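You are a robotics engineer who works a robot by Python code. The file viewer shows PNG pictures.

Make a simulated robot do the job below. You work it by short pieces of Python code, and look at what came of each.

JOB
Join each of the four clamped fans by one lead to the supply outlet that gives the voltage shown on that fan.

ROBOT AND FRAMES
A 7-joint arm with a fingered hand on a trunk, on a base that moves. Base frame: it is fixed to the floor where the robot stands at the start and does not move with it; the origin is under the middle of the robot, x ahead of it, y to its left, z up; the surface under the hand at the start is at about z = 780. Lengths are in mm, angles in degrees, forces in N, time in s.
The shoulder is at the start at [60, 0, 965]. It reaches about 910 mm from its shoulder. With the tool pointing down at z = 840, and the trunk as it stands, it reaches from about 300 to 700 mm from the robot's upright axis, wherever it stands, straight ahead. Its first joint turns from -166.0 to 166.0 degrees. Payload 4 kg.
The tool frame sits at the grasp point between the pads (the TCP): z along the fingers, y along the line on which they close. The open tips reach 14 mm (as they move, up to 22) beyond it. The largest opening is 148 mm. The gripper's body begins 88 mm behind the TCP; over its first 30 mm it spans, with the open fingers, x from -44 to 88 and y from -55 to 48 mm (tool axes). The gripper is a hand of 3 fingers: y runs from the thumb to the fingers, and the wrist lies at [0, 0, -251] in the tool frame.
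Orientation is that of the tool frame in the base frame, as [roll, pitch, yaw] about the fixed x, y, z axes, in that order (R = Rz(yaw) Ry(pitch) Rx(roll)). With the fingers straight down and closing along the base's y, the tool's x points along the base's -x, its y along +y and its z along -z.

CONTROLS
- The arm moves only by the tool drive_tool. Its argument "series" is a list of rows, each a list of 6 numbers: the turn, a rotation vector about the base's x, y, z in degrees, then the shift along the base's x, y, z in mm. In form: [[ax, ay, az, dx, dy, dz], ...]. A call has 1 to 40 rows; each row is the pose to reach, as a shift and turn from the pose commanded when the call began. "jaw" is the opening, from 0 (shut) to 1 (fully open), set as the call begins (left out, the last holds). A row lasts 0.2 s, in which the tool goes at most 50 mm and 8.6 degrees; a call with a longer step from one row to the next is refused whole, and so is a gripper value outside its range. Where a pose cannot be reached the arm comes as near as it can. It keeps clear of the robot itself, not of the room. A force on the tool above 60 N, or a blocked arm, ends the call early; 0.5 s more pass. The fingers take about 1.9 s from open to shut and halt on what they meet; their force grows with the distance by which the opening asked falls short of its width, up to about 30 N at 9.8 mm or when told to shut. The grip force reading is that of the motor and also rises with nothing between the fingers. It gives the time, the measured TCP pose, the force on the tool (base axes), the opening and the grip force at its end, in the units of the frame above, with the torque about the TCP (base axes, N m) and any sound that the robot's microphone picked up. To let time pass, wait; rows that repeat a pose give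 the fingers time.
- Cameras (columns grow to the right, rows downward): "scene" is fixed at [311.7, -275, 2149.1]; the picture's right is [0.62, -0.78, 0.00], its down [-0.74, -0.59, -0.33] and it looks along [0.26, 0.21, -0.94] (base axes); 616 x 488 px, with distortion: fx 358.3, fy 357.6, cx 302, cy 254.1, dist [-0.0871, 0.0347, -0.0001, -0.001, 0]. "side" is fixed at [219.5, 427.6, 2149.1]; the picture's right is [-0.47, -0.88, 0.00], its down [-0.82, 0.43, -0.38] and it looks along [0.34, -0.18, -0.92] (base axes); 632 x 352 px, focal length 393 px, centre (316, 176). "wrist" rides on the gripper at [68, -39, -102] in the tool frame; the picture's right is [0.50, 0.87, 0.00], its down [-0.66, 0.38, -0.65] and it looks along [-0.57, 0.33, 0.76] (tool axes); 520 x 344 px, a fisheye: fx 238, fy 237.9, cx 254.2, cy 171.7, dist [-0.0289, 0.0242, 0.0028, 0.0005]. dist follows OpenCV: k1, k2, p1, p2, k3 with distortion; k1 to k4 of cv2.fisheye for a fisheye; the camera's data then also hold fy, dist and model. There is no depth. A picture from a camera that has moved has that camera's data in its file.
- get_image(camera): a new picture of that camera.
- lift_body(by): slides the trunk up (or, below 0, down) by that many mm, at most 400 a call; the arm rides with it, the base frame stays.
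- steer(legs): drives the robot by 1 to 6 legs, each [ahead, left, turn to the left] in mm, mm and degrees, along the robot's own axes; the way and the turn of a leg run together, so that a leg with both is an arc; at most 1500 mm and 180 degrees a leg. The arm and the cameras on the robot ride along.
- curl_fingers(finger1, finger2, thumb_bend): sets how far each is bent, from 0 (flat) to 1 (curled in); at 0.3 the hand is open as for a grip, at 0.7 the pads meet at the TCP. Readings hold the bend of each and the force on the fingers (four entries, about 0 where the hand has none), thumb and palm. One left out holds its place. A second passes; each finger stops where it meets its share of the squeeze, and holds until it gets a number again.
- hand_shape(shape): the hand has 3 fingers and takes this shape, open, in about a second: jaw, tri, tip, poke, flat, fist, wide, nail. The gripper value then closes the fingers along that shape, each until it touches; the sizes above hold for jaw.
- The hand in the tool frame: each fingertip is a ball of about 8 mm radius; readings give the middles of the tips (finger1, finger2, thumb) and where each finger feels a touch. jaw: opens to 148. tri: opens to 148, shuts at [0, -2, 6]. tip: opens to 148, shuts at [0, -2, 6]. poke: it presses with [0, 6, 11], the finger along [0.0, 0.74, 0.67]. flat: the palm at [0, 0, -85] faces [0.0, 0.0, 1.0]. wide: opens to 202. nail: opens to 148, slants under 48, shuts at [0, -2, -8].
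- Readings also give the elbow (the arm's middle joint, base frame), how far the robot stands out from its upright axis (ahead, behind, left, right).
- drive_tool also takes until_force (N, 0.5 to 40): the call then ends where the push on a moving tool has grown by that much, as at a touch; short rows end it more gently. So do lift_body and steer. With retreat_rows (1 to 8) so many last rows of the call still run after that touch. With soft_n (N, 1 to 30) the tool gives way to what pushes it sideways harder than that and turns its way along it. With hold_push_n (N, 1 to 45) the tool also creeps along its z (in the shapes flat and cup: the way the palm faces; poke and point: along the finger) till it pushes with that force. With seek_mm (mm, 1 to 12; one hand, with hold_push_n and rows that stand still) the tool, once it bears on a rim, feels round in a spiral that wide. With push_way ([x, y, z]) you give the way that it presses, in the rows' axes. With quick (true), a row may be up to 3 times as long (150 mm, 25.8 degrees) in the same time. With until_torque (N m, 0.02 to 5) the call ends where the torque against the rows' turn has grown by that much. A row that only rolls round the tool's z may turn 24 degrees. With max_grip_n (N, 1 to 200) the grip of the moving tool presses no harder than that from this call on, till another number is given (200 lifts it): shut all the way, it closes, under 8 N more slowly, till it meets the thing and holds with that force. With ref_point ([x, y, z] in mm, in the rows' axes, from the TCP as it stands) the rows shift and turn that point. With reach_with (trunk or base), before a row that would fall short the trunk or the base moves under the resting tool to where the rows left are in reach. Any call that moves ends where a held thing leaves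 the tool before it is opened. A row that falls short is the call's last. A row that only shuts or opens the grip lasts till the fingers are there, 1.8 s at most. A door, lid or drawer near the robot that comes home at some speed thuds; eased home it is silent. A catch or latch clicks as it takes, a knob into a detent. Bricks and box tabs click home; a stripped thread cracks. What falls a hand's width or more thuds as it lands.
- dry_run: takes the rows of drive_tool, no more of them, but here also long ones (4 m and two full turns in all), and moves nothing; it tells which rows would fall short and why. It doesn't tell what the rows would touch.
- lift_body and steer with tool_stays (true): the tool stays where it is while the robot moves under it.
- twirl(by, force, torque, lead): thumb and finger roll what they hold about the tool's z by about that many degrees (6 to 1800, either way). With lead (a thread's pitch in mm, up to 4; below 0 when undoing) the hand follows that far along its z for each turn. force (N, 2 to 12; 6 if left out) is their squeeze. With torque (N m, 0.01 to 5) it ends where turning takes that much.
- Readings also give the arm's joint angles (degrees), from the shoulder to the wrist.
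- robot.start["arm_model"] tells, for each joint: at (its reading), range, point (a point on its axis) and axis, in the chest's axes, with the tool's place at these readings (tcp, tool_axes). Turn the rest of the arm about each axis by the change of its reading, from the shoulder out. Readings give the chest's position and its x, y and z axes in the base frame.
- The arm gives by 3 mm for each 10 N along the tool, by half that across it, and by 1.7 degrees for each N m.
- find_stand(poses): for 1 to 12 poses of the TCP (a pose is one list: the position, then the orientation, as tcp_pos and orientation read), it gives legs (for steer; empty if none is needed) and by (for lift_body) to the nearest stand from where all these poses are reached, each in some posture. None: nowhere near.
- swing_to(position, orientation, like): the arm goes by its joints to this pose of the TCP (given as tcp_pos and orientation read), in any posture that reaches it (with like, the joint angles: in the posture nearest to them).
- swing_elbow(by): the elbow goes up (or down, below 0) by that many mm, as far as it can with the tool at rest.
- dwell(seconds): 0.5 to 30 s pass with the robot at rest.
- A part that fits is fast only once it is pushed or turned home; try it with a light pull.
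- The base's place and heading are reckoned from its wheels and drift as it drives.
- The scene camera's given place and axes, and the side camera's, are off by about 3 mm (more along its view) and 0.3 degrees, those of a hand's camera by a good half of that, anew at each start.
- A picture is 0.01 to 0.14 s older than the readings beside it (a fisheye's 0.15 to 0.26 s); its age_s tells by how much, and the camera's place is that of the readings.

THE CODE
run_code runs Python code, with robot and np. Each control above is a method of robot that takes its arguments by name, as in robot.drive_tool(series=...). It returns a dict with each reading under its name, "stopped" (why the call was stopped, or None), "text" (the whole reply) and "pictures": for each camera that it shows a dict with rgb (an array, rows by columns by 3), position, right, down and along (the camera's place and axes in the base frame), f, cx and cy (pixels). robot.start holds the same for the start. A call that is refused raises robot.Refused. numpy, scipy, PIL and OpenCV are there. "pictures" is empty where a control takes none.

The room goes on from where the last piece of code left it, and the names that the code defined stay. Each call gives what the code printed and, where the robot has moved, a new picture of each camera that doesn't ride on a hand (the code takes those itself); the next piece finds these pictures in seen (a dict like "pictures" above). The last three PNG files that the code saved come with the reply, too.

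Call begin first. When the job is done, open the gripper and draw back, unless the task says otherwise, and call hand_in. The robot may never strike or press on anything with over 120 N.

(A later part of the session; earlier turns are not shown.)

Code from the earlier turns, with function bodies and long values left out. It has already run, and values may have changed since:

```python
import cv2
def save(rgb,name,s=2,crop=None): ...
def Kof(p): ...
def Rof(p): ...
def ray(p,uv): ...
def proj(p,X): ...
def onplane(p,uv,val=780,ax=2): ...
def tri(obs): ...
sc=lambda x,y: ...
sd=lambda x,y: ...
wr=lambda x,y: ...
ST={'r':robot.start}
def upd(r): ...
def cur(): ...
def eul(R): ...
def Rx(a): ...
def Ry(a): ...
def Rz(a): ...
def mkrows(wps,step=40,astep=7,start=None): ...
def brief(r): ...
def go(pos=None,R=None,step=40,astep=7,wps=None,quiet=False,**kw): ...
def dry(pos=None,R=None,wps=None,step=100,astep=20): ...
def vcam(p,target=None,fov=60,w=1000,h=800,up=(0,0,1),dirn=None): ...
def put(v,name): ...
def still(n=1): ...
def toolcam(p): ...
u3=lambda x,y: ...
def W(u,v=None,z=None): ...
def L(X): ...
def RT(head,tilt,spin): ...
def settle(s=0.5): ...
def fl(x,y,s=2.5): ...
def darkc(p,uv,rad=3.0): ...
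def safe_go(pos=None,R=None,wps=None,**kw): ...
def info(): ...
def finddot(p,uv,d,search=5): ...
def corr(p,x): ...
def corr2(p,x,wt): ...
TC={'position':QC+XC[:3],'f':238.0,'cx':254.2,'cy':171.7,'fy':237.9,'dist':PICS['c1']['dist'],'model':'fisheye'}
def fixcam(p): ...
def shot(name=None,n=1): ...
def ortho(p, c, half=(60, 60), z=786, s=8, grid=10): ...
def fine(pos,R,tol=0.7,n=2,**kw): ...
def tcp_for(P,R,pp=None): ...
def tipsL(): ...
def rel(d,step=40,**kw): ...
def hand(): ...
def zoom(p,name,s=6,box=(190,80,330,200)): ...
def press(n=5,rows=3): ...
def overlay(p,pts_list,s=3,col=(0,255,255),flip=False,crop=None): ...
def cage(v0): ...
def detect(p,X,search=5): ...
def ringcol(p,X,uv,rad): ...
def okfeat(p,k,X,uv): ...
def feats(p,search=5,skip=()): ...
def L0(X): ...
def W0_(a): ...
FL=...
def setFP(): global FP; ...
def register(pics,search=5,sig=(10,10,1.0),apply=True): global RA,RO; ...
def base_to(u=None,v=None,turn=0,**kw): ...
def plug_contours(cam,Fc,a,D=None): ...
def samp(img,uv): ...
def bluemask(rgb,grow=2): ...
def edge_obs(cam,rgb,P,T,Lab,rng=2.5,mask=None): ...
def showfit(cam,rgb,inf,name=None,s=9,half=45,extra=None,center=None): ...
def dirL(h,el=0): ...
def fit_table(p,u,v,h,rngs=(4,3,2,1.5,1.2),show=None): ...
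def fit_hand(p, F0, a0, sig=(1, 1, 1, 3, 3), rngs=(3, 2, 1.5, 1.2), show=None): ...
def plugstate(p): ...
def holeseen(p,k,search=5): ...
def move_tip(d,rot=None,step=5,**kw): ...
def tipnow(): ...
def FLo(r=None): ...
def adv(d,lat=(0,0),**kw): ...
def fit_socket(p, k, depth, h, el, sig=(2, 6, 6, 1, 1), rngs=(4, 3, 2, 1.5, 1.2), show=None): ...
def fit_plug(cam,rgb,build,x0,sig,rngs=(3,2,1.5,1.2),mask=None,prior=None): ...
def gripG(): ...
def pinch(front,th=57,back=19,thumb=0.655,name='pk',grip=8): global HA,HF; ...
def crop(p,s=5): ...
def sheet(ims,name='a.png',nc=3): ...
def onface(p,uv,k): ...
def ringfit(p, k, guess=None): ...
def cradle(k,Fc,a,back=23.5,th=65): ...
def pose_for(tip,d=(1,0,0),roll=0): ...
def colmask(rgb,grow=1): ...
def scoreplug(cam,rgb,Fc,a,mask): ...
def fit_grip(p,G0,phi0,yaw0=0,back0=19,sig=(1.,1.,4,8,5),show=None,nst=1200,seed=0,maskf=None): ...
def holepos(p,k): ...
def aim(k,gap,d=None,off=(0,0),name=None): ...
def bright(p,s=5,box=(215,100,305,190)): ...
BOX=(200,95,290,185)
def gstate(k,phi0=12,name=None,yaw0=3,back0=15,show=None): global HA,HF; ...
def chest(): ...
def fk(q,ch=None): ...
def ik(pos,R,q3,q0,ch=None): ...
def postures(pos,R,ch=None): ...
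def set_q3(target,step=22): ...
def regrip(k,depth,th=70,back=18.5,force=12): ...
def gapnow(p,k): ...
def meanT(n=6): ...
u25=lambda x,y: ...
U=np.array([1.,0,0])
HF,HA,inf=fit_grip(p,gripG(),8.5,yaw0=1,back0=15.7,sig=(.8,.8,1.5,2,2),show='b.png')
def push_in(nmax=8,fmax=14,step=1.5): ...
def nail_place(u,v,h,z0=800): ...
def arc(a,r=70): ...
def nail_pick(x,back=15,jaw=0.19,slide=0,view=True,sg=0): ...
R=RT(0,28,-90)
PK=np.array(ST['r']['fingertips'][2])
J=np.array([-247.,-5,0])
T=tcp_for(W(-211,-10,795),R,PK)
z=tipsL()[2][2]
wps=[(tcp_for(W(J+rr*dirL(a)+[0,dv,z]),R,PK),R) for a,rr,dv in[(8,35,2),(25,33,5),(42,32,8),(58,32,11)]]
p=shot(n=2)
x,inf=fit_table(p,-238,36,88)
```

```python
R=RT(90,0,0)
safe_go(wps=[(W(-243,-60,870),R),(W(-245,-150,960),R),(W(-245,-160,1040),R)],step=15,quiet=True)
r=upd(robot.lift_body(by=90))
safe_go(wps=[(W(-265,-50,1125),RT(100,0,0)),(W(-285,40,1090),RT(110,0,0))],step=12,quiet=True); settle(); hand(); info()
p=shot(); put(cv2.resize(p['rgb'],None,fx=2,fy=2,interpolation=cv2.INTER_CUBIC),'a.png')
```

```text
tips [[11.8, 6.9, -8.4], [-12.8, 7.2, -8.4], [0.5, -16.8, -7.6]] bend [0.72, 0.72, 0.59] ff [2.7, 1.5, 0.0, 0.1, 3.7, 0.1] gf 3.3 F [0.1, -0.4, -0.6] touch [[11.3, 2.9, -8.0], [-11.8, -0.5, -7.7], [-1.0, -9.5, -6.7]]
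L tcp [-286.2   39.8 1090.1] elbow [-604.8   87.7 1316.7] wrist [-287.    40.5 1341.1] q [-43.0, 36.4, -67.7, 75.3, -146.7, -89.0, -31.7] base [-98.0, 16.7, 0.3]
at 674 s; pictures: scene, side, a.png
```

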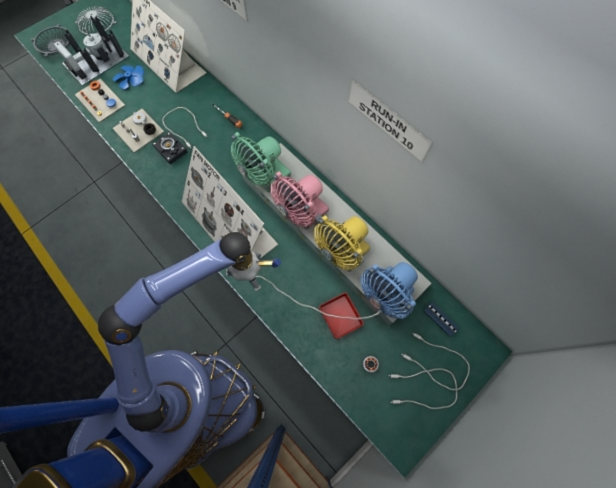

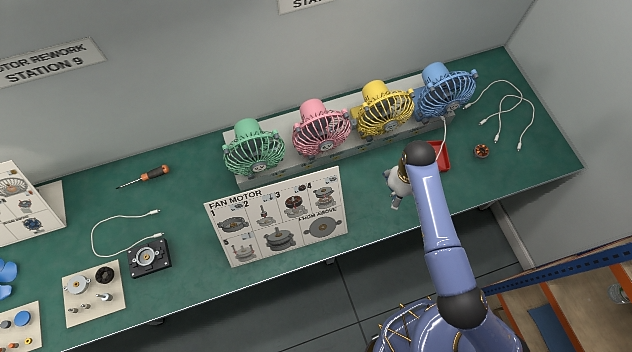

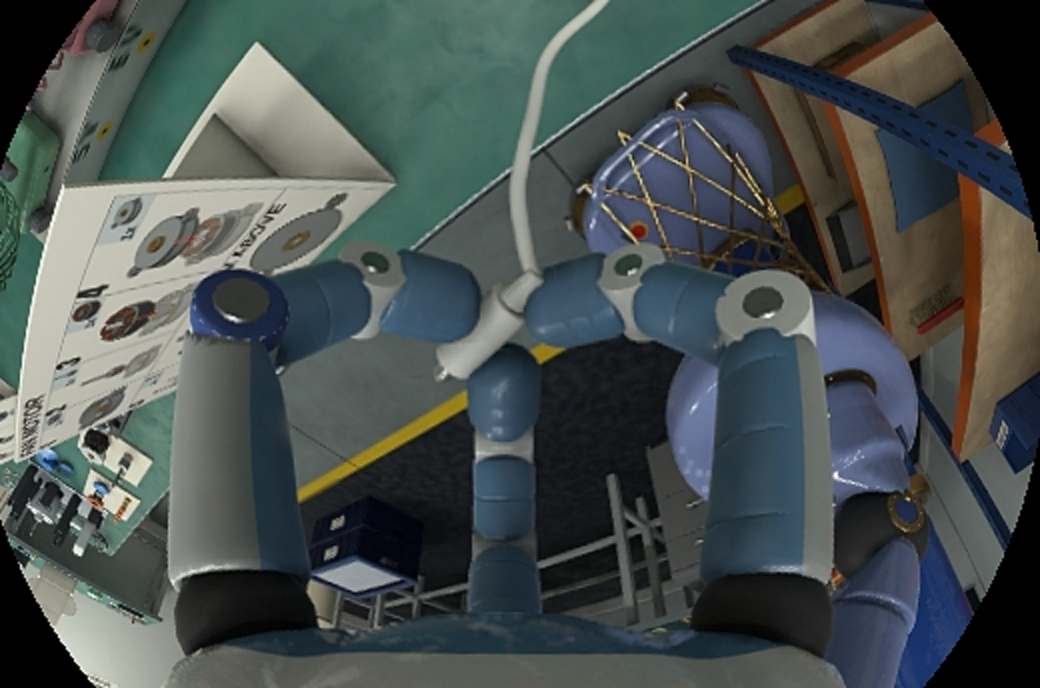

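```python
safe_go(W(-318,70,1040),RT(120,0,0),step=10,quiet=True)
r=upd(robot.lift_body(by=-90)); info()
JB=np.array([-21,-313.6,870.5]); ims=[]
for i in range(4):
    j=L(cur()[0]+cur()[1]@np.array([22,0,-7.])); d=j-JB; n=np.linalg.norm(d)
    F=FLo(); print('dist',round(n),F,F@d/n,ST['r']['finger forces'])
    if F@d/n<-.7: break
    ims.append(shot()['rgb'])
    rel(np.array([-.3,.95,.05])*10,step=3,quiet=True); upd(robot.dwell(seconds=0.6))
ims.append(shot()['rgb']); info(); print(FLo())
put(np.hstack([ims[0],ims[-1]]),'a.png')
```

```text
L tcp [-317.4   71.   950. ] elbow [-641.   101.3 1235.5] wrist [-316.8   69.9 1201. ] q [-53.0, 34.1, -67.9, 89.0, -147.8, -78.7, -39.1] base [-98.0, 16.7, 0.3]
dist 472 [0.8 0.2 0.3] -0.2413063911939054 [2.6, 1.4, 0.1, 0.0, 3.8, 0.0]
dist 480 [-0.  -0.3 -0.2] -0.2746926107845824 [2.5, 2.0, 0.0, 0.0, 4.4, 0.1]
dist 490 [-0.   0.2 -0.2] 0.130121234863931 [3.1, 2.1, 0.1, 0.1, 4.7, 0.1]
dist 499 [ 0.4  0.1 -0.1] -0.2219743562072499 [3.1, 2.2, 0.0, 0.0, 4.7, 0.1]
L tcp [-329.   108.1  951.2] elbow [-652.2  111.  1235.7] wrist [-328.4  107.  1202.2] q [-57.5, 34.3, -67.8, 88.4, -147.7, -79.2, -34.2] base [-98.0, 16.7, 0.3]
[ 0.6 -1.4 -0.4]
at 684 s; pictures: scene, side, a.png
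```

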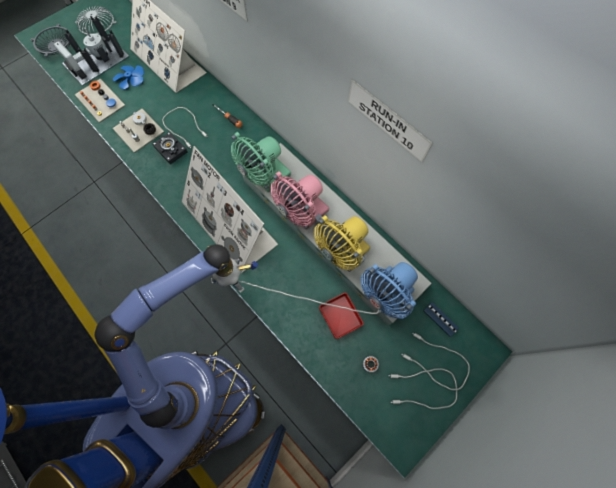

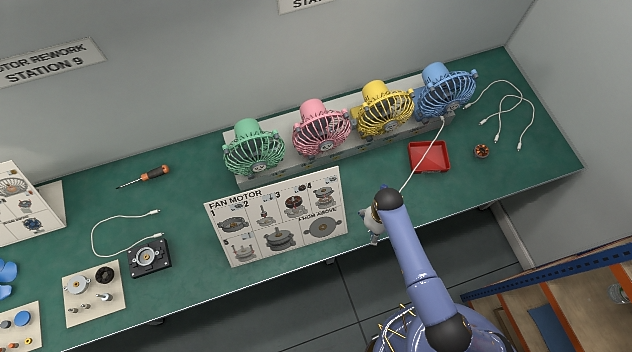

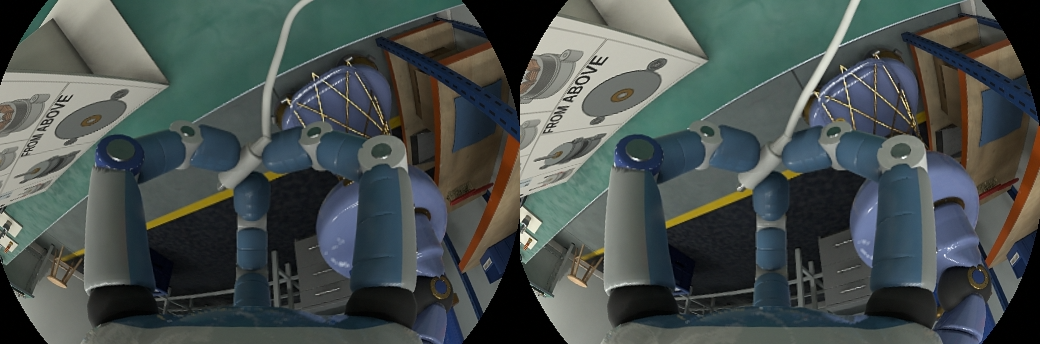

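```python
safe_go(wps=[(W(-318,85,930),RT(120,0,0)),(W(-305,72,810),RT(115,0,0))],step=10,quiet=True); settle(); i1=shot()['rgb']
safe_go(wps=[(W(-240,75,803),RT(85,0,0)),(W(-170,75,800),RT(45,0,0)),(W(-128,55,800),RT(12,0,0))],step=8,astep=5,quiet=True); settle(); hand(); info()
p=shot(); put(np.hstack([i1,p['rgb']]),'a.png')
```

```text
tips [[12.6, 7.2, -8.9], [-11.2, 7.0, -9.7], [-0.2, -16.9, -8.8]] bend [0.72, 0.72, 0.59] ff [3.0, 2.4, 0.1, 0.0, 4.9, 0.0] gf 4.8 F [-0.1, 0.2, -0.2] touch [[10.1, 1.0, -7.9], [-11.6, -0.5, -7.2], [-1.7, -9.9, -8.6]]
L tcp [-126.5   54.8  799.5] elbow [-452.    52.4 1037.8] wrist [-127.1   55.5 1050.5] q [-16.5, 74.7, -64.6, 34.0, -119.6, -89.1, 73.2] base [-98.0, 16.7, 0.3]
at 695 s; pictures: scene, side, a.png
```

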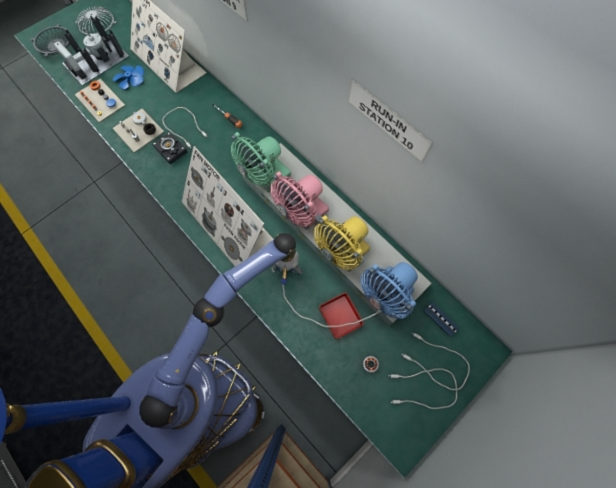

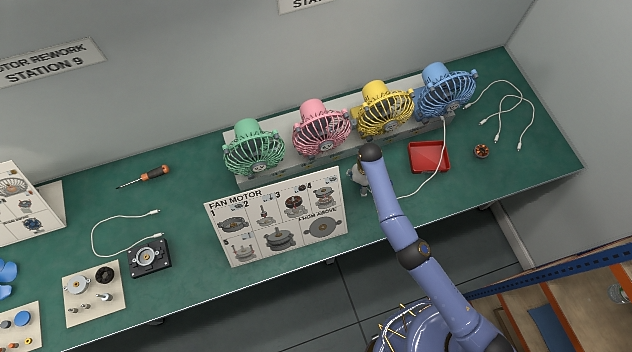

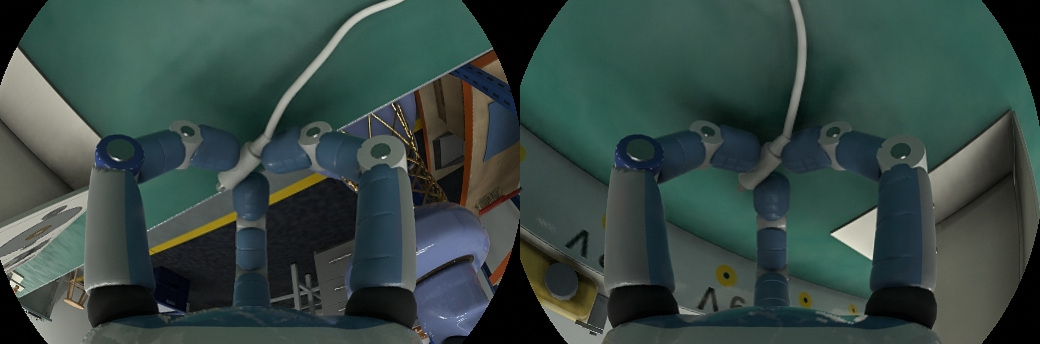

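```python
nail_place(-126,45,12,z0=795)
p=shot(n=2); put(np.hstack([ortho(p,(-130,40),(70,60),z=786,s=4),cv2.resize(p['rgb'],(846,560))]),'a.png')
```

```text
True [-127.4   48.9  778. ]
at 703 s; pictures: scene, side, a.png
```

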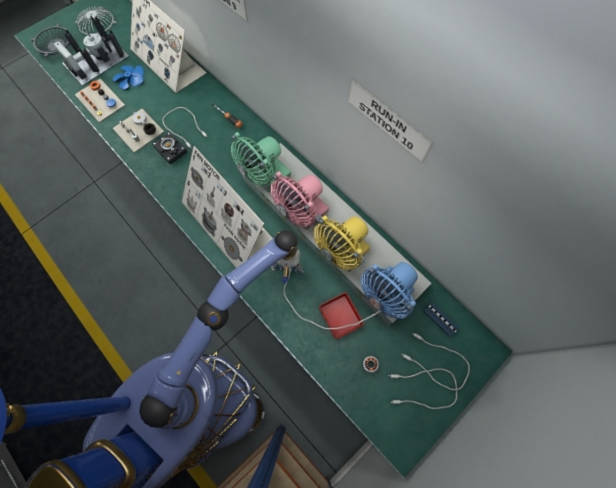

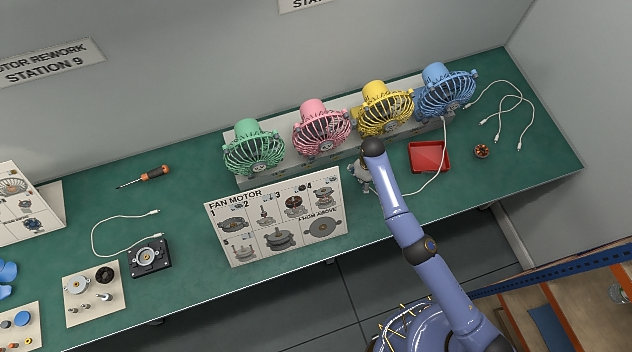

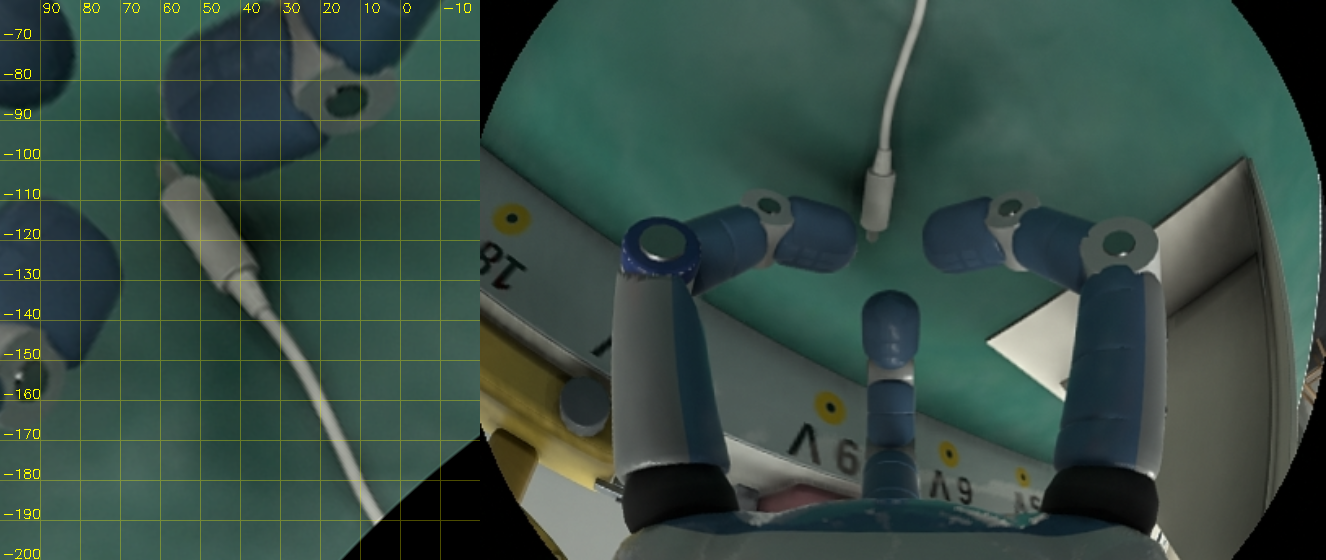

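```python
x,inf=fit_table(p,-108,53,33)
safe_go(wps=[(W(-150,20,880),RT(40,0,0)),(W(-160,10,880),RT(x[2],25,-90))],quiet=True)
upd(robot.hand_shape(shape='jaw')); upd(robot.curl_fingers(finger1=0.625,finger2=0.625,thumb_bend=0.655))
safe_go(W(-135,35,840),RT(x[2],57,-90),step=15,astep=6,quiet=True); info()
pinch(tuple(x)); info()
```

```text
table fit: front [-108.6, 54.2, 33.7] 68 0.18
L tcp [-134.5   34.5  839.3] elbow [-529.1   11.9 1196.4] wrist [-310.1  -82.   975.6] q [-12.1, 40.8, -31.0, 106.3, -63.6, -47.4, -128.6] base [-98.0, 16.7, 0.3]
table fit: front [-108.0, 55.4, 33.9] 61 0.18
corr [1.3 1.3 0. ]
tips [[19.6, 11.9, 5.1], [-20.3, 11.9, 5.9], [0.0, -16.7, 6.2]] bend [0.62, 0.62, 0.65] ff [2.1, 2.1, 0.0, 0.0, 0.1, 0.0] gf 2.0 F [0.2, -0.2, 3.9] touch [[21.9, 19.0, 11.3], [-22.7, 18.8, 11.3], None]
[-115.2   28.1  789.8 -136.6   61.8  789.6] True
tips [[10.9, 5.6, 7.1], [-12.0, 7.0, 7.8], [0.0, -16.7, 6.2]] bend [0.67, 0.66, 0.65] ff [3.8, 4.4, 0.1, 0.1, 0.0, 0.0] gf 4.5 F [-0.5, -0.6, 2.7] touch [[5.2, 7.8, 7.2], [-7.8, 8.4, 8.9], None]
[-115.9   36.2  791.1 -128.6   55.2  789.6]
table fit: front [-106.8, 57.5, 35.7] 44 0.19
tips [[10.4, 7.1, 7.3], [-13.0, 8.1, 8.4], [0.0, -16.7, 6.2]] bend [0.67, 0.65, 0.65] ff [3.0, 2.8, 0.0, 0.0, 0.0, 0.0] gf 2.8 F [-0.7, -0.5, -0.3] touch [[3.9, 7.9, 7.7], [-7.8, 10.4, 9.5], None]
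hand fit [0.5, 0.8, 0.0, 0.0, -0.8] 43 0.13 F [-1.1  0.2 26.6] a [-0.026, -0.546, 0.837]
(array([-99. ,  60.7, 804.3]), array([ 0.8,  0.6, -0. ]))
L tcp [-124.1   42.3  818.6] elbow [-517.2   16.7 1185. ] wrist [-299.3  -73.9  955.7] q [-11.8, 44.5, -29.6, 103.9, -60.8, -47.0, -129.3] base [-98.0, 16.7, 0.3]
at 727 s; pictures: scene, side, a.png
```

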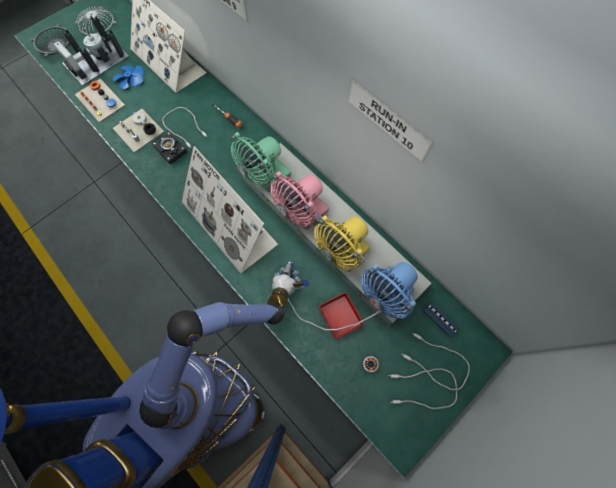

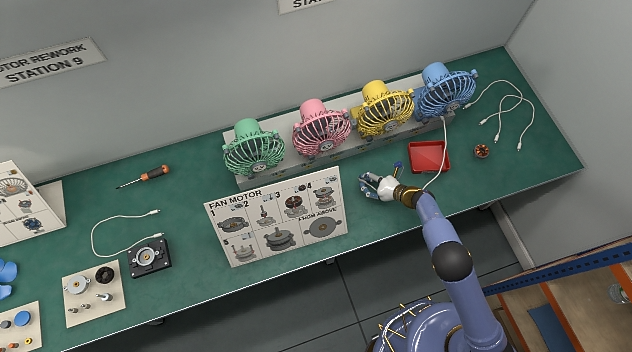

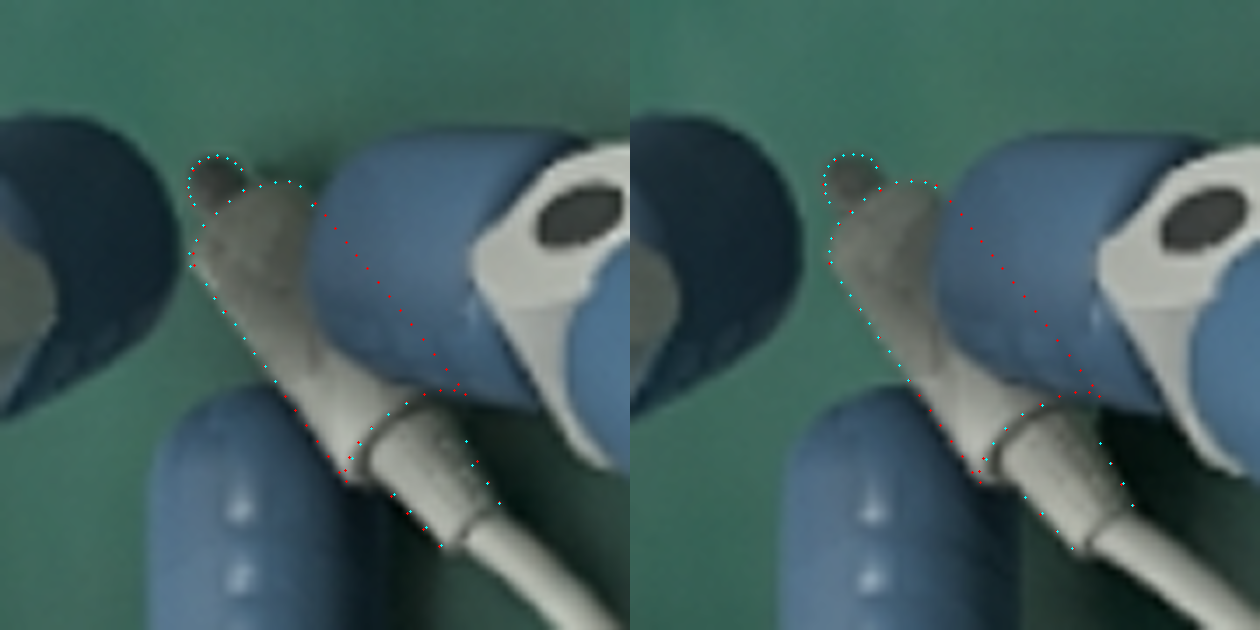

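```python
tip,a=plugstate(shot()); h=np.degrees(np.arctan2(a[1],a[0]))
move_tip(np.array([-40,0,808.5])-tip,[0,0,-h],step=5); settle(); hand()
p=shot(n=2); HF,HA,inf=fit_hand(p,HF,HA); print(plugstate(p)); info()
aim('o12',18,U); aim('o12',7,U)
p=shot(n=2); HF,HA,inf=fit_hand(p,HF,HA); print(plugstate(p),holepos(p,'o12'))
put(np.hstack([showfit(TC,p['rgb'],inf,s=7),cv2.resize(p['rgb'],(952,630))]),'a.png')
```

```text
tips [[10.4, 7.1, 7.3], [-13.0, 8.1, 8.4], [0.0, -16.7, 6.2]] bend [0.67, 0.65, 0.65] ff [2.9, 2.7, 0.0, 0.0, 0.0, 0.0] gf 3.4 F [0.4, -0.6, 0.9] touch [[4.1, 8.9, 7.7], [-7.4, 9.3, 9.4], None]
hand fit [0.1, 0.0, 0.1, -2.2, 0.8] 43 0.14 F [-1.2 -0.3 26.3] a [-0.04, -0.578, 0.815]
(array([-39. ,   2.1, 807.9]), array([1., 0., 0.]))
L tcp [-71.1   1.4 820.9] elbow [-527.    79.1 1157.1] wrist [-281.5    6.3  957.6] q [-26.0, 49.5, -38.0, 98.3, -24.3, -19.3, -128.4] base [-98.0, 16.7, 0.3]
tip [-39.    2.1 807.9] dir [99.9  1.6  4.1] hole [  0.   -0.1 808.9] move [21.  -2.2  1. ] rot [ 0.   2.3 -0.9]
tip [-18.9  -0.1 809.7] dir [100.   -0.2   0.5] hole [  0.   -0.5 809. ] move [11.9 -0.5 -0.7] rot [-0.  0.  0.]
hand fit [0.0, 0.0, 0.0, -0.4, -0.1] 42 0.18 F [-1.1 -0.3 26.2] a [-0.038, -0.584, 0.811]
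(array([ -6.2,  -1.9, 808.6]), array([ 1., -0.,  0.])) [  0.   -0.8 809.3]
at 735 s; pictures: scene, side, a.png
```

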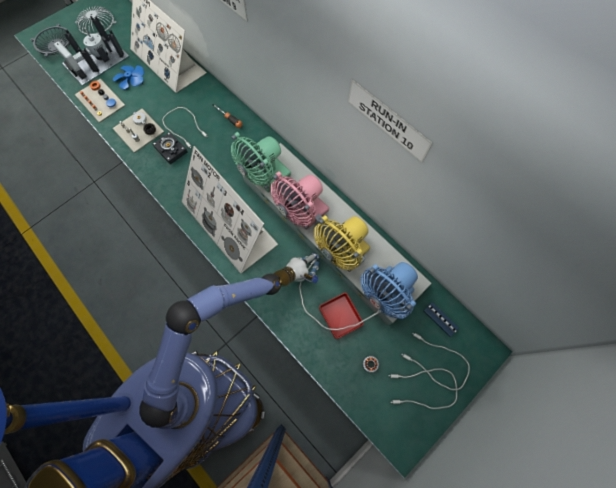

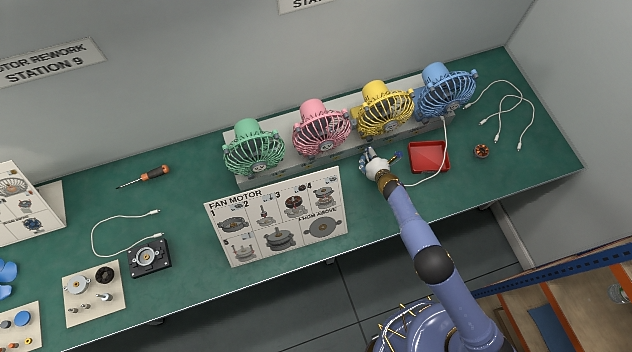

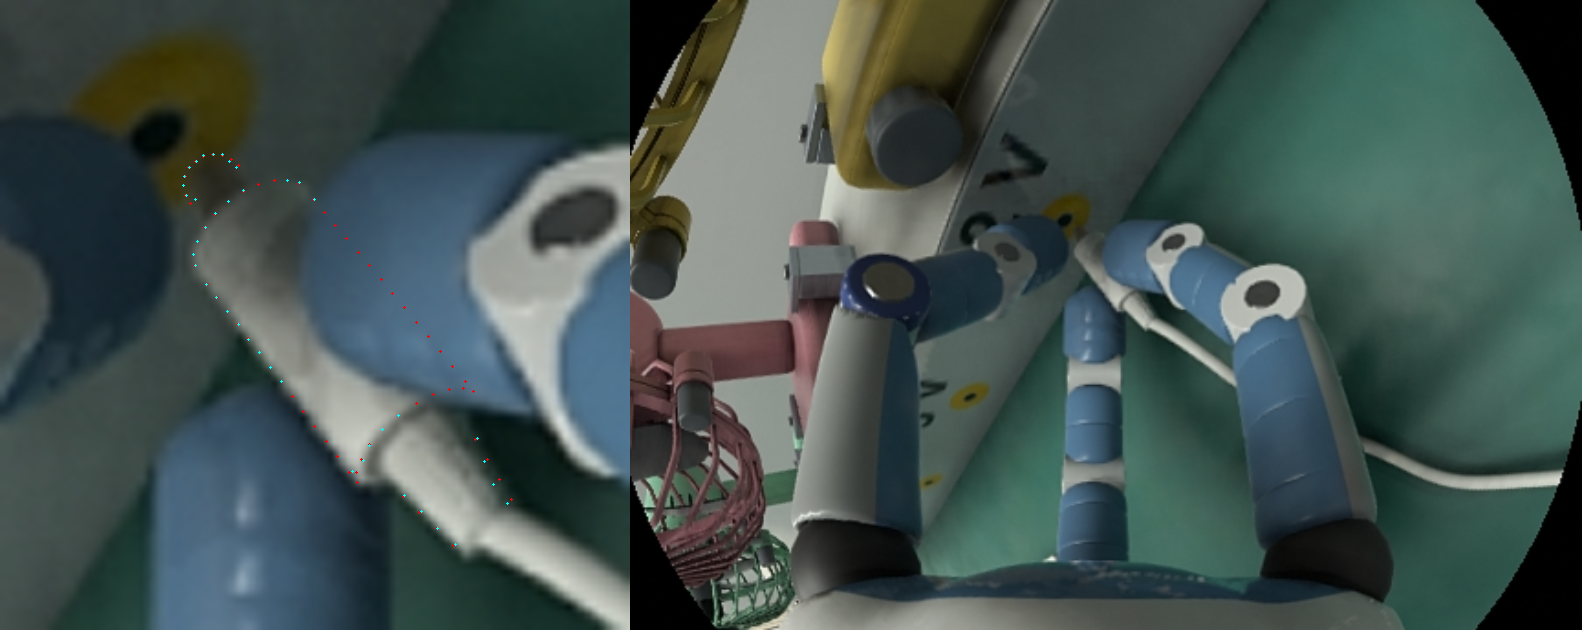

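```python
def tipvshole(k,p=None):
    global HF,HA
    p=p or shot(n=2); HF,HA,inf=fit_hand(p,HF,HA); t,a=plugstate(p); uv=proj(TC,(HF+9.5*HA)[None])[0]; f=onface(p,uv,k); h=holepos(p,k)
    print('   tip',t,'dir',a*100,'tip on face',f,'hole',h,'F',FLo())
    return showfit(TC,p['rgb'],inf,s=5),t,f,h
ims=[]
adv(3,(1.1,.7))
for i in range(5):
    im,t,f,h=tipvshole('o12'); ims.append(im)
    if -FLo()[0]>1.3 or t[0]>2.8: break
    adv(1.5,(np.clip(h[1]-t[1],-.5,.5),np.clip(h[2]-t[2],-.5,.5)) if t[0]<-1 else (0,0))
put(np.hstack(ims[-4:]),'a.png')
```

```text
tip [ -3.3   0.7 809.5] F [-0.2  0.3  0.3] tips [ 10.4   7.1   7.3 -13.    8.1   8.4   0.  -16.7   6.2] ff [2.8 2.6 0.1]  
hand fit [-0.1, 0.0, 0.1, -0.8, -0.6] 42 0.2 F [-1.  -0.5 26.2] a [-0.027, -0.595, 0.803]
Traceback (most recent call last):
  File "code123", line 9, in <module>
    im,t,f,h=tipvshole('o12'); ims.append(im)
             ~~~~~~~~~^^^^^^^
  File "code123", line 3, in tipvshole
    p=p or shot(n=2); HF,HA,inf=fit_hand(p,HF,HA); t,a=plugstate(p); uv=proj(TC,(HF+9.5*HA)[None])[0]; f=onface(p,uv,k); h=holepos(p,k)
                                                                                                         ~~~~~~^^^^^^^^
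  File "code61", line 4, in onface
    d=ray(p,uv)@Rz(RA); o=L(p['position']); return o+d*(FL[k][0]-o[0])/d[0]
      ~~~^^^^^^
  File "code2", line 9, in ray
    uv=np.array(uv,float).reshape(-1,1,2)
ValueError: cannot reshape array of size 1 into shape (1,2)
at 736 s; pictures: scene, side
```

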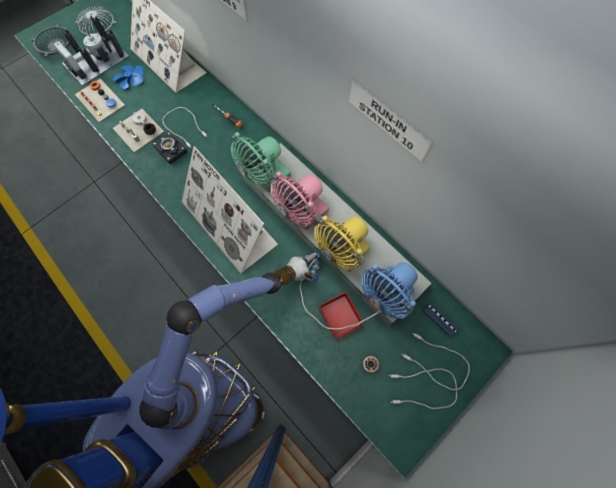

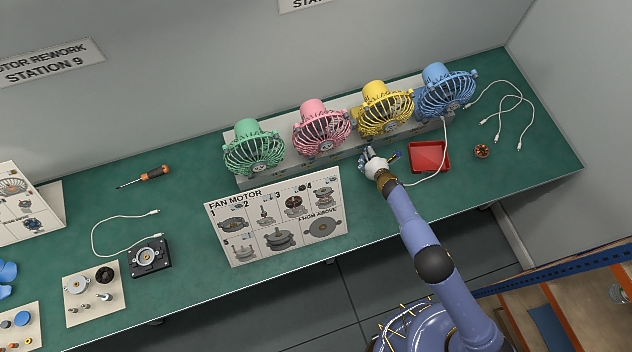

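```python
def tipvshole(k,p=None):
    global HF,HA
    p=p or shot(n=2); HF,HA,inf=fit_hand(p,HF,HA); t,a=plugstate(p); uv=np.ravel(proj(TC,HF+9.5*HA)); f=onface(p,uv,k); h=holepos(p,k)
    print('   tip',t,'dir',a*100,'tip on face',f,'hole',h,'F',FLo())
    return showfit(TC,p['rgb'],inf,s=5),t,f,h
def creep(k,n=5,fmax=1.3,deep=2.8):
    ims=[]
    for i in range(n):
        im,t,f,h=tipvshole(k); ims.append(im)
        if -FLo()[0]>fmax or t[0]-FL[k][0]>deep or i==n-1: break
        adv(1.5,(np.clip(h[1]-t[1],-.6,.6),np.clip(h[2]-t[2],-.6,.6)) if t[0]-FL[k][0]<-1 else (0,0))
    put(np.hstack(ims[-4:]),'a.png')
creep('o12')
```

```text
hand fit [-0.0, 0.1, 0.1, -0.3, -0.0] 40 0.18 F [-1.1 -0.5 26.3] a [-0.026, -0.599, 0.8]
   tip [ -2.6   0.2 809.1] dir [99.9 -1.6  3. ] tip on face [  0.    2.  806.3] hole [  0.   -0.7 809.2] F [-0.2  0.3  0.3]
tip [ -1.4  -0.3 810.1] F [ 0.2 -0.3 -0.3] tips [ 10.4   7.1   7.3 -13.    8.1   8.4   0.  -16.7   6.2] ff [2.8 2.7 0. ]  
hand fit [-0.1, 0.1, 0.1, 0.1, 0.4] 42 0.15 F [-1.3 -0.4 26.5] a [-0.034, -0.597, 0.801]
   tip [ -1.2  -0.9 809.8] dir [100.   -0.8   2.8] tip on face [  0.   -0.1 808.4] hole [  0.   -0.7 809. ] F [ 0.2 -0.3 -0.3]
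tip [ -1.2  -0.  809.6] F [ 0.1  0.2 -0.2] tips [ 10.4   7.1   7.3 -13.    8.1   8.4   0.  -16.7   6.2] ff [2.8 2.6 0. ]  
hand fit [-0.0, 0.0, 0.1, -0.1, 0.1] 42 0.14 F [-1.3 -0.4 26.5] a [-0.035, -0.598, 0.801]
   tip [ -1.1  -0.8 809.4] dir [100.   -0.6   3. ] tip on face [  0.   -0.1 808.3] hole [  0.   -0.6 809.1] F [ 0.1  0.2 -0.2]
tip [  0.3  -1.2 808.7] F [-0.6  0.  -0.2] tips [ 10.4   7.1   7.3 -12.5   7.6   8.    0.  -16.7   6.2] ff [3.1 2.8 0.1]  
hand fit [-0.0, 0.1, -0.2, -0.7, 0.4] 40 0.17 F [-1.4 -0.5 26.3] a [-0.042, -0.607, 0.793]
   tip [  0.4  -0.1 809.7] dir [99.9  0.1  4.1] tip on face [  0.   -0.3 810.1] hole [  0.   -0.4 809.6] F [-0.6  0.  -0.2]
tip [  1.3  -0.1 808.3] F [-2.3 -0.2  0. ] tips [ 10.4   7.1   7.3 -11.8   8.9   7.8   0.  -16.7   6.2] ff [3.3 3.  0.1]  
hand fit [0.0, 0.4, -0.2, -1.6, -1.4] 41 0.23 F [-1.  -0.5 25.8] a [-0.019, -0.629, 0.777]
   tip [  1.   -1.4 809.4] dir [99.7 -2.3  6.9] tip on face [  0.   -2.1 810.5] hole [  0.   -1.1 808.6] F [-2.3 -0.2  0. ]
at 739 s; pictures: scene, side, a.png
```

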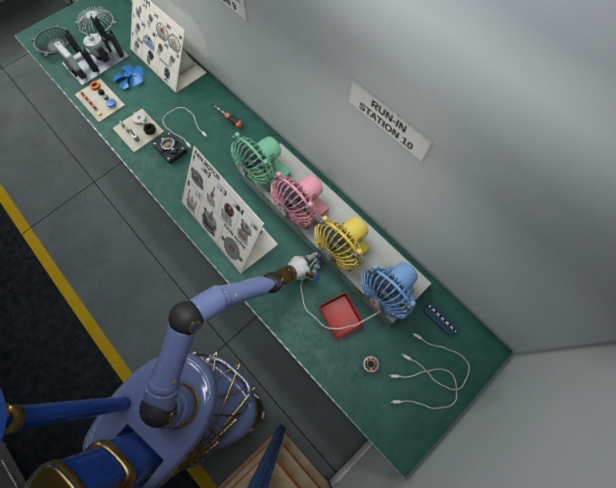

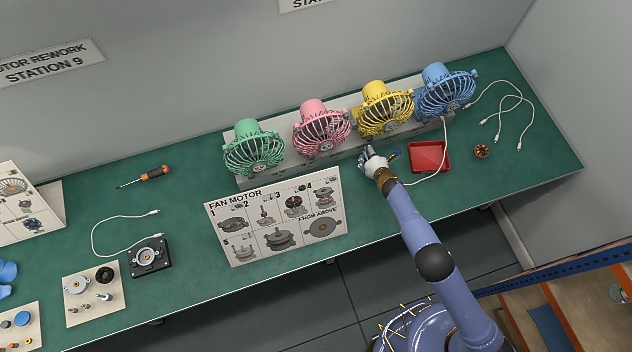

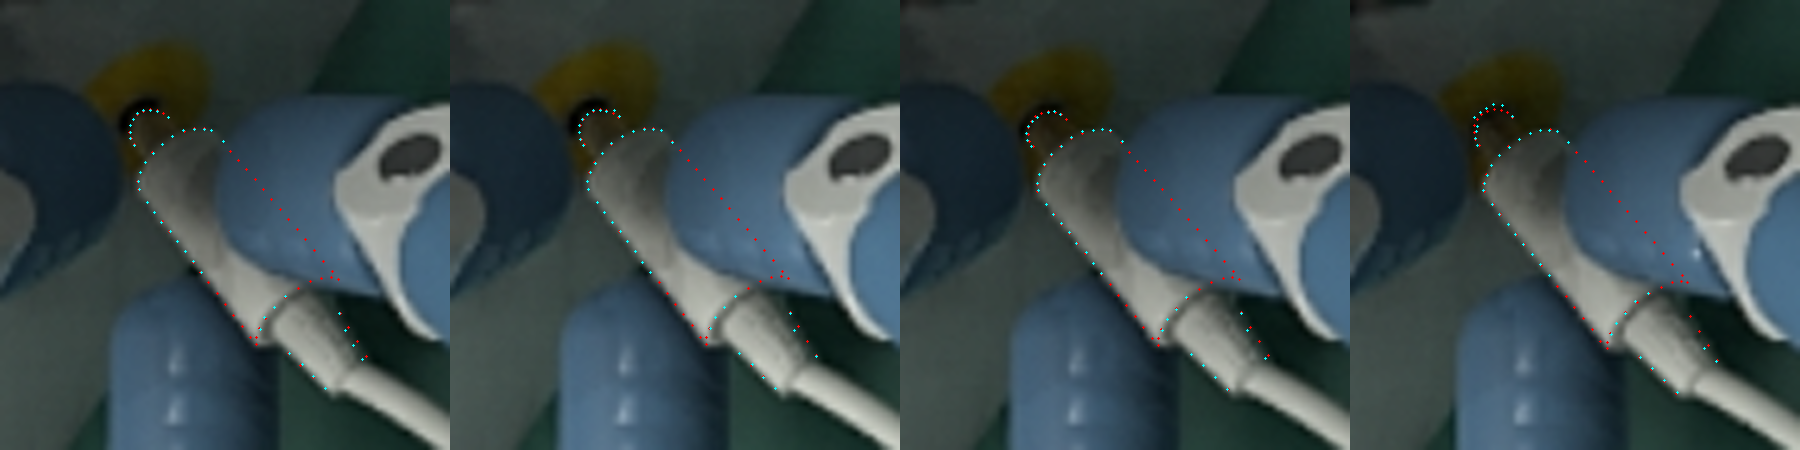

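```python
adv(0.5,(0.3,1.2)); im,t,f,h=tipvshole('o12'); p=shot(n=4)
put(np.hstack([bright(p,s=12,box=(225,105,285,165)),cv2.resize(im,(720,720))]),'a.png')
```

```text
tip [  2.4   0.9 810.6] F [-2.6  0.2  0.2] tips [ 10.4   7.1   7.3 -11.8   8.9   7.8   0.  -16.7   6.2] ff [3.5 3.  0. ]  
hand fit [0.1, 0.6, 0.2, 2.6, -1.3] 41 0.22 F [-0.6  0.7 26.5] a [0.003, -0.593, 0.805]
   tip [  1.8  -0.3 809.5] dir [99.9 -4.6  2.2] tip on face [  0.   -1.5 811.5] hole [  0.   -0.  808.6] F [-2.6  0.2  0.2]
at 740 s; pictures: scene, side, a.png
```

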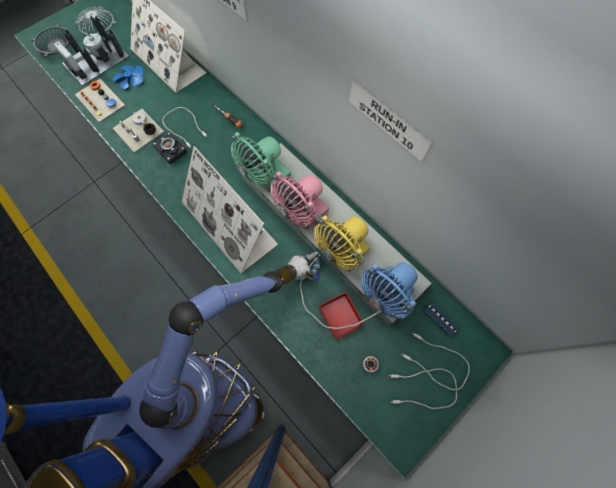

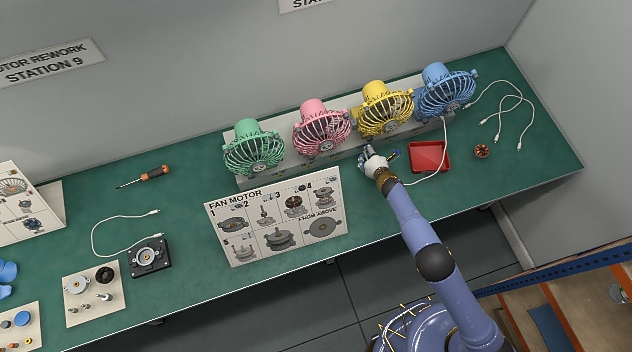

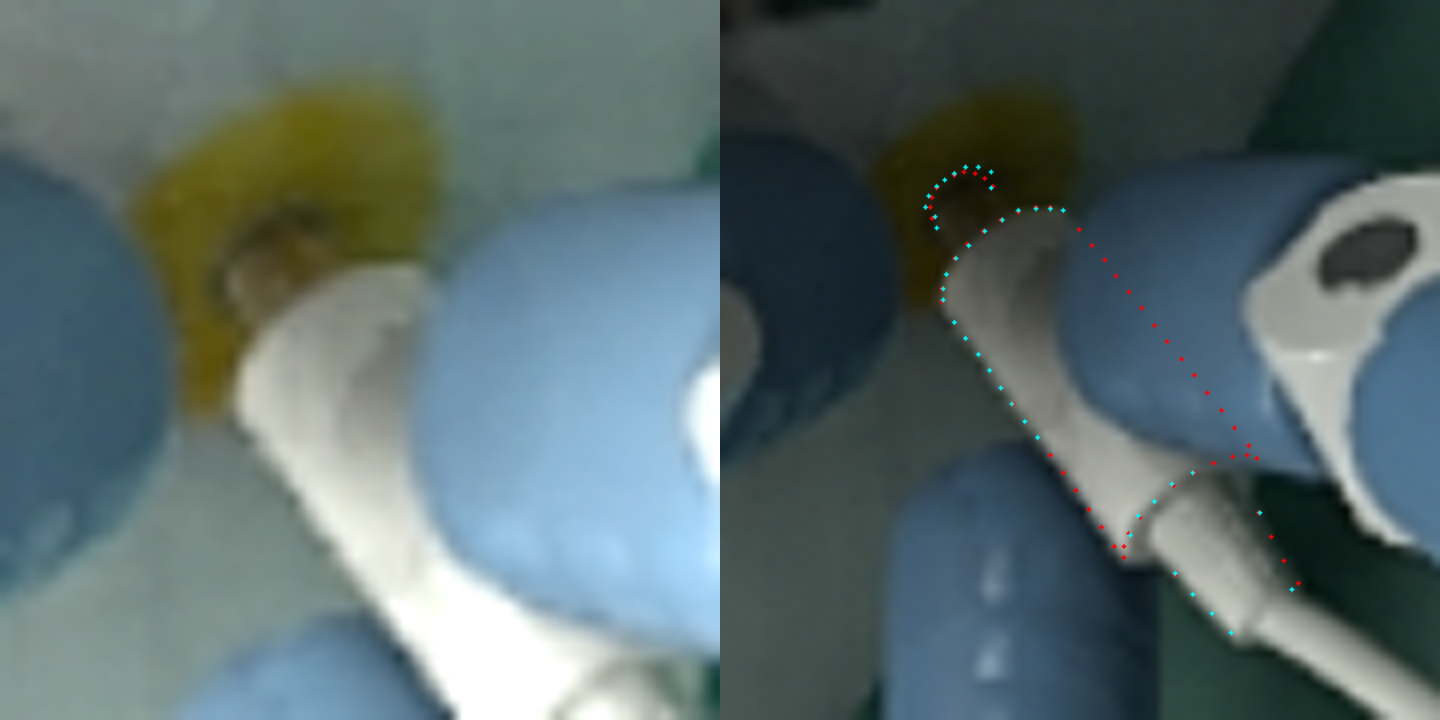

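```python
adv(0.8,(-.3,0)); 
adv(0.0,(0,-2.5)); adv(0.2,(0,-2.5)); i1=bright(shot(),box=BOX)
upd(robot.curl_fingers(finger1=0.65,finger2=0.64)); upd(robot.curl_fingers(finger1=0.625,finger2=0.625,thumb_bend=0.62)); settle(); hand()
p=shot('rs',n=3); Fc,a,x=fit_socket(p,'o12',2,0,15,show='b.png'); put(np.hstack([i1,bright(p,box=BOX),cv2.resize(p['rgb'],(680,450))]),'a.png')
```

```text
tip [  3.8   0.1 809.7] F [-3.2 -0.1 -0.1] tips [ 10.5   8.7   6.  -11.8   8.9   7.8   0.  -16.7   6.2] ff [3.6 3.2 0.1]  
tip [  2.1  -1.1 806.5] F [-3.  -0.1  0.2] tips [ 10.5   8.7   6.  -11.8   8.9   7.8   0.  -16.7   6.2] ff [3.6 3.2 0. ]  
tip [  3.4  -0.9 804.7] F [-3.5 -0.7  0.5] tips [ 10.5   8.7   6.  -11.8   8.9   7.8   0.  -16.7   6.2] ff [4.  3.4 0. ]  
tips [[19.8, 10.6, 6.4], [-19.6, 11.5, 5.8], [-0.1, -21.4, 6.6]] bend [0.62, 0.62, 0.63] ff [0.0, 0.0, 0.0, 0.1, 3.3, 0.0] gf 1.3 F [-3.7, 1.2, 1.5] touch [None, None, [-5.0, -23.7, 14.3]]
socket fit depth,head,elev,dv,dz [2.6, 0.7, 10.3, -0.3, 1.0] 68 0.2
at 746 s; pictures: scene, side, b.png, a.png
```

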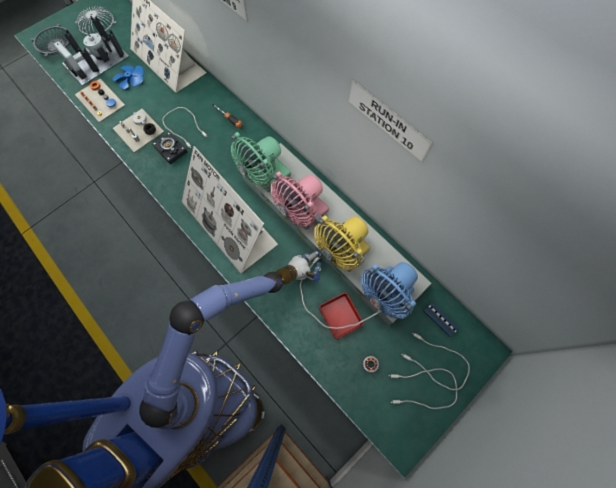

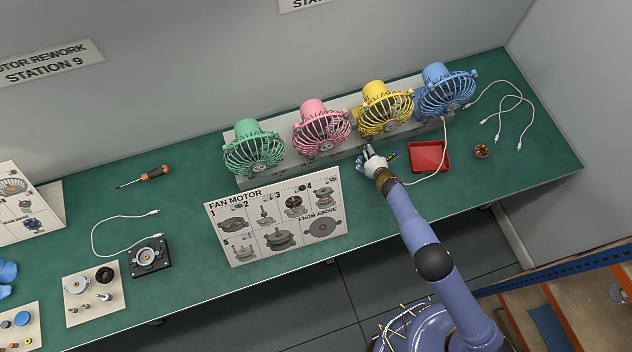

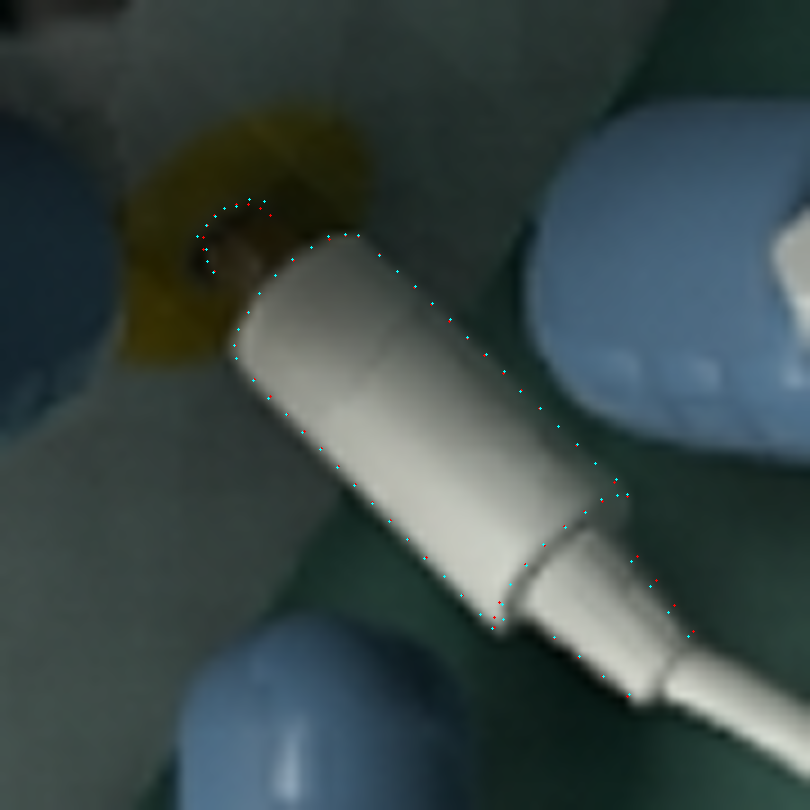

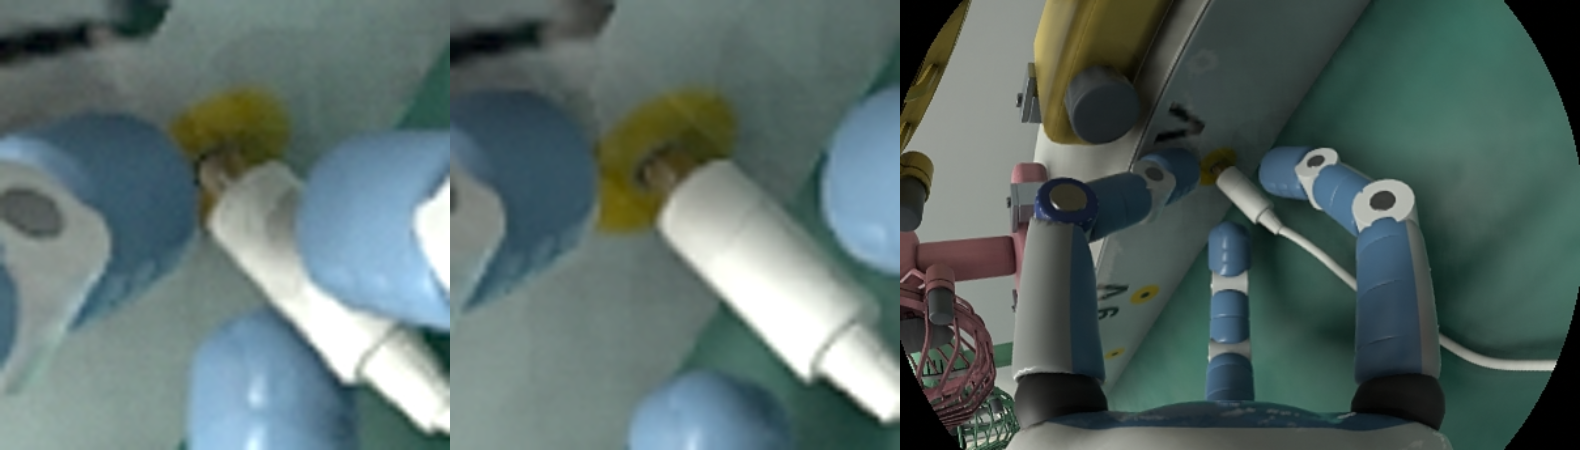

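```python
rel([-9,0,0],step=3,quiet=True); settle()
ims=cradle('o12',Fc,a); hand(); print(FLo())
put(np.hstack(ims),'a.png')
```

```text
[-30.9 -20.6 795.7 -30.5  18.8 796.3] False
[-29.5 -16.4 795.2 -29.   13.5 796.3]
tips [[7.6, 5.7, 5.3], [-9.0, 4.5, 6.1], [0.0, -26.1, 5.7]] bend [0.69, 0.69, 0.6] ff [0.6, 0.5, 0.0, 0.0, 0.0, 0.0] gf 0.4 F [0.1, -0.1, -0.2] touch [[3.9, 1.1, 3.1], [-3.9, 1.0, 3.3], None]
[-28.3  -8.9 798.9 -27.    7.7 799.7]
move [-2.3  0.6  0.9]
[-27.2 -12.2 797.4 -28.3   9.4 797.9]
socket fit depth,head,elev,dv,dz [3.1, -1.1, 8.8, -0.1, 0.8] 53 0.28
tips [[10.8, 6.3, 7.2], [-10.8, 6.4, 5.8], [0.0, -26.1, 5.7]] bend [0.67, 0.68, 0.6] ff [0.3, 0.0, 0.0, 0.0, 0.0, 0.0] gf 0.2 F [-0.1, 0.1, -0.6] touch None
[ 0.3 -0.1 -0.1]
at 756 s; pictures: scene, side, a.png
```

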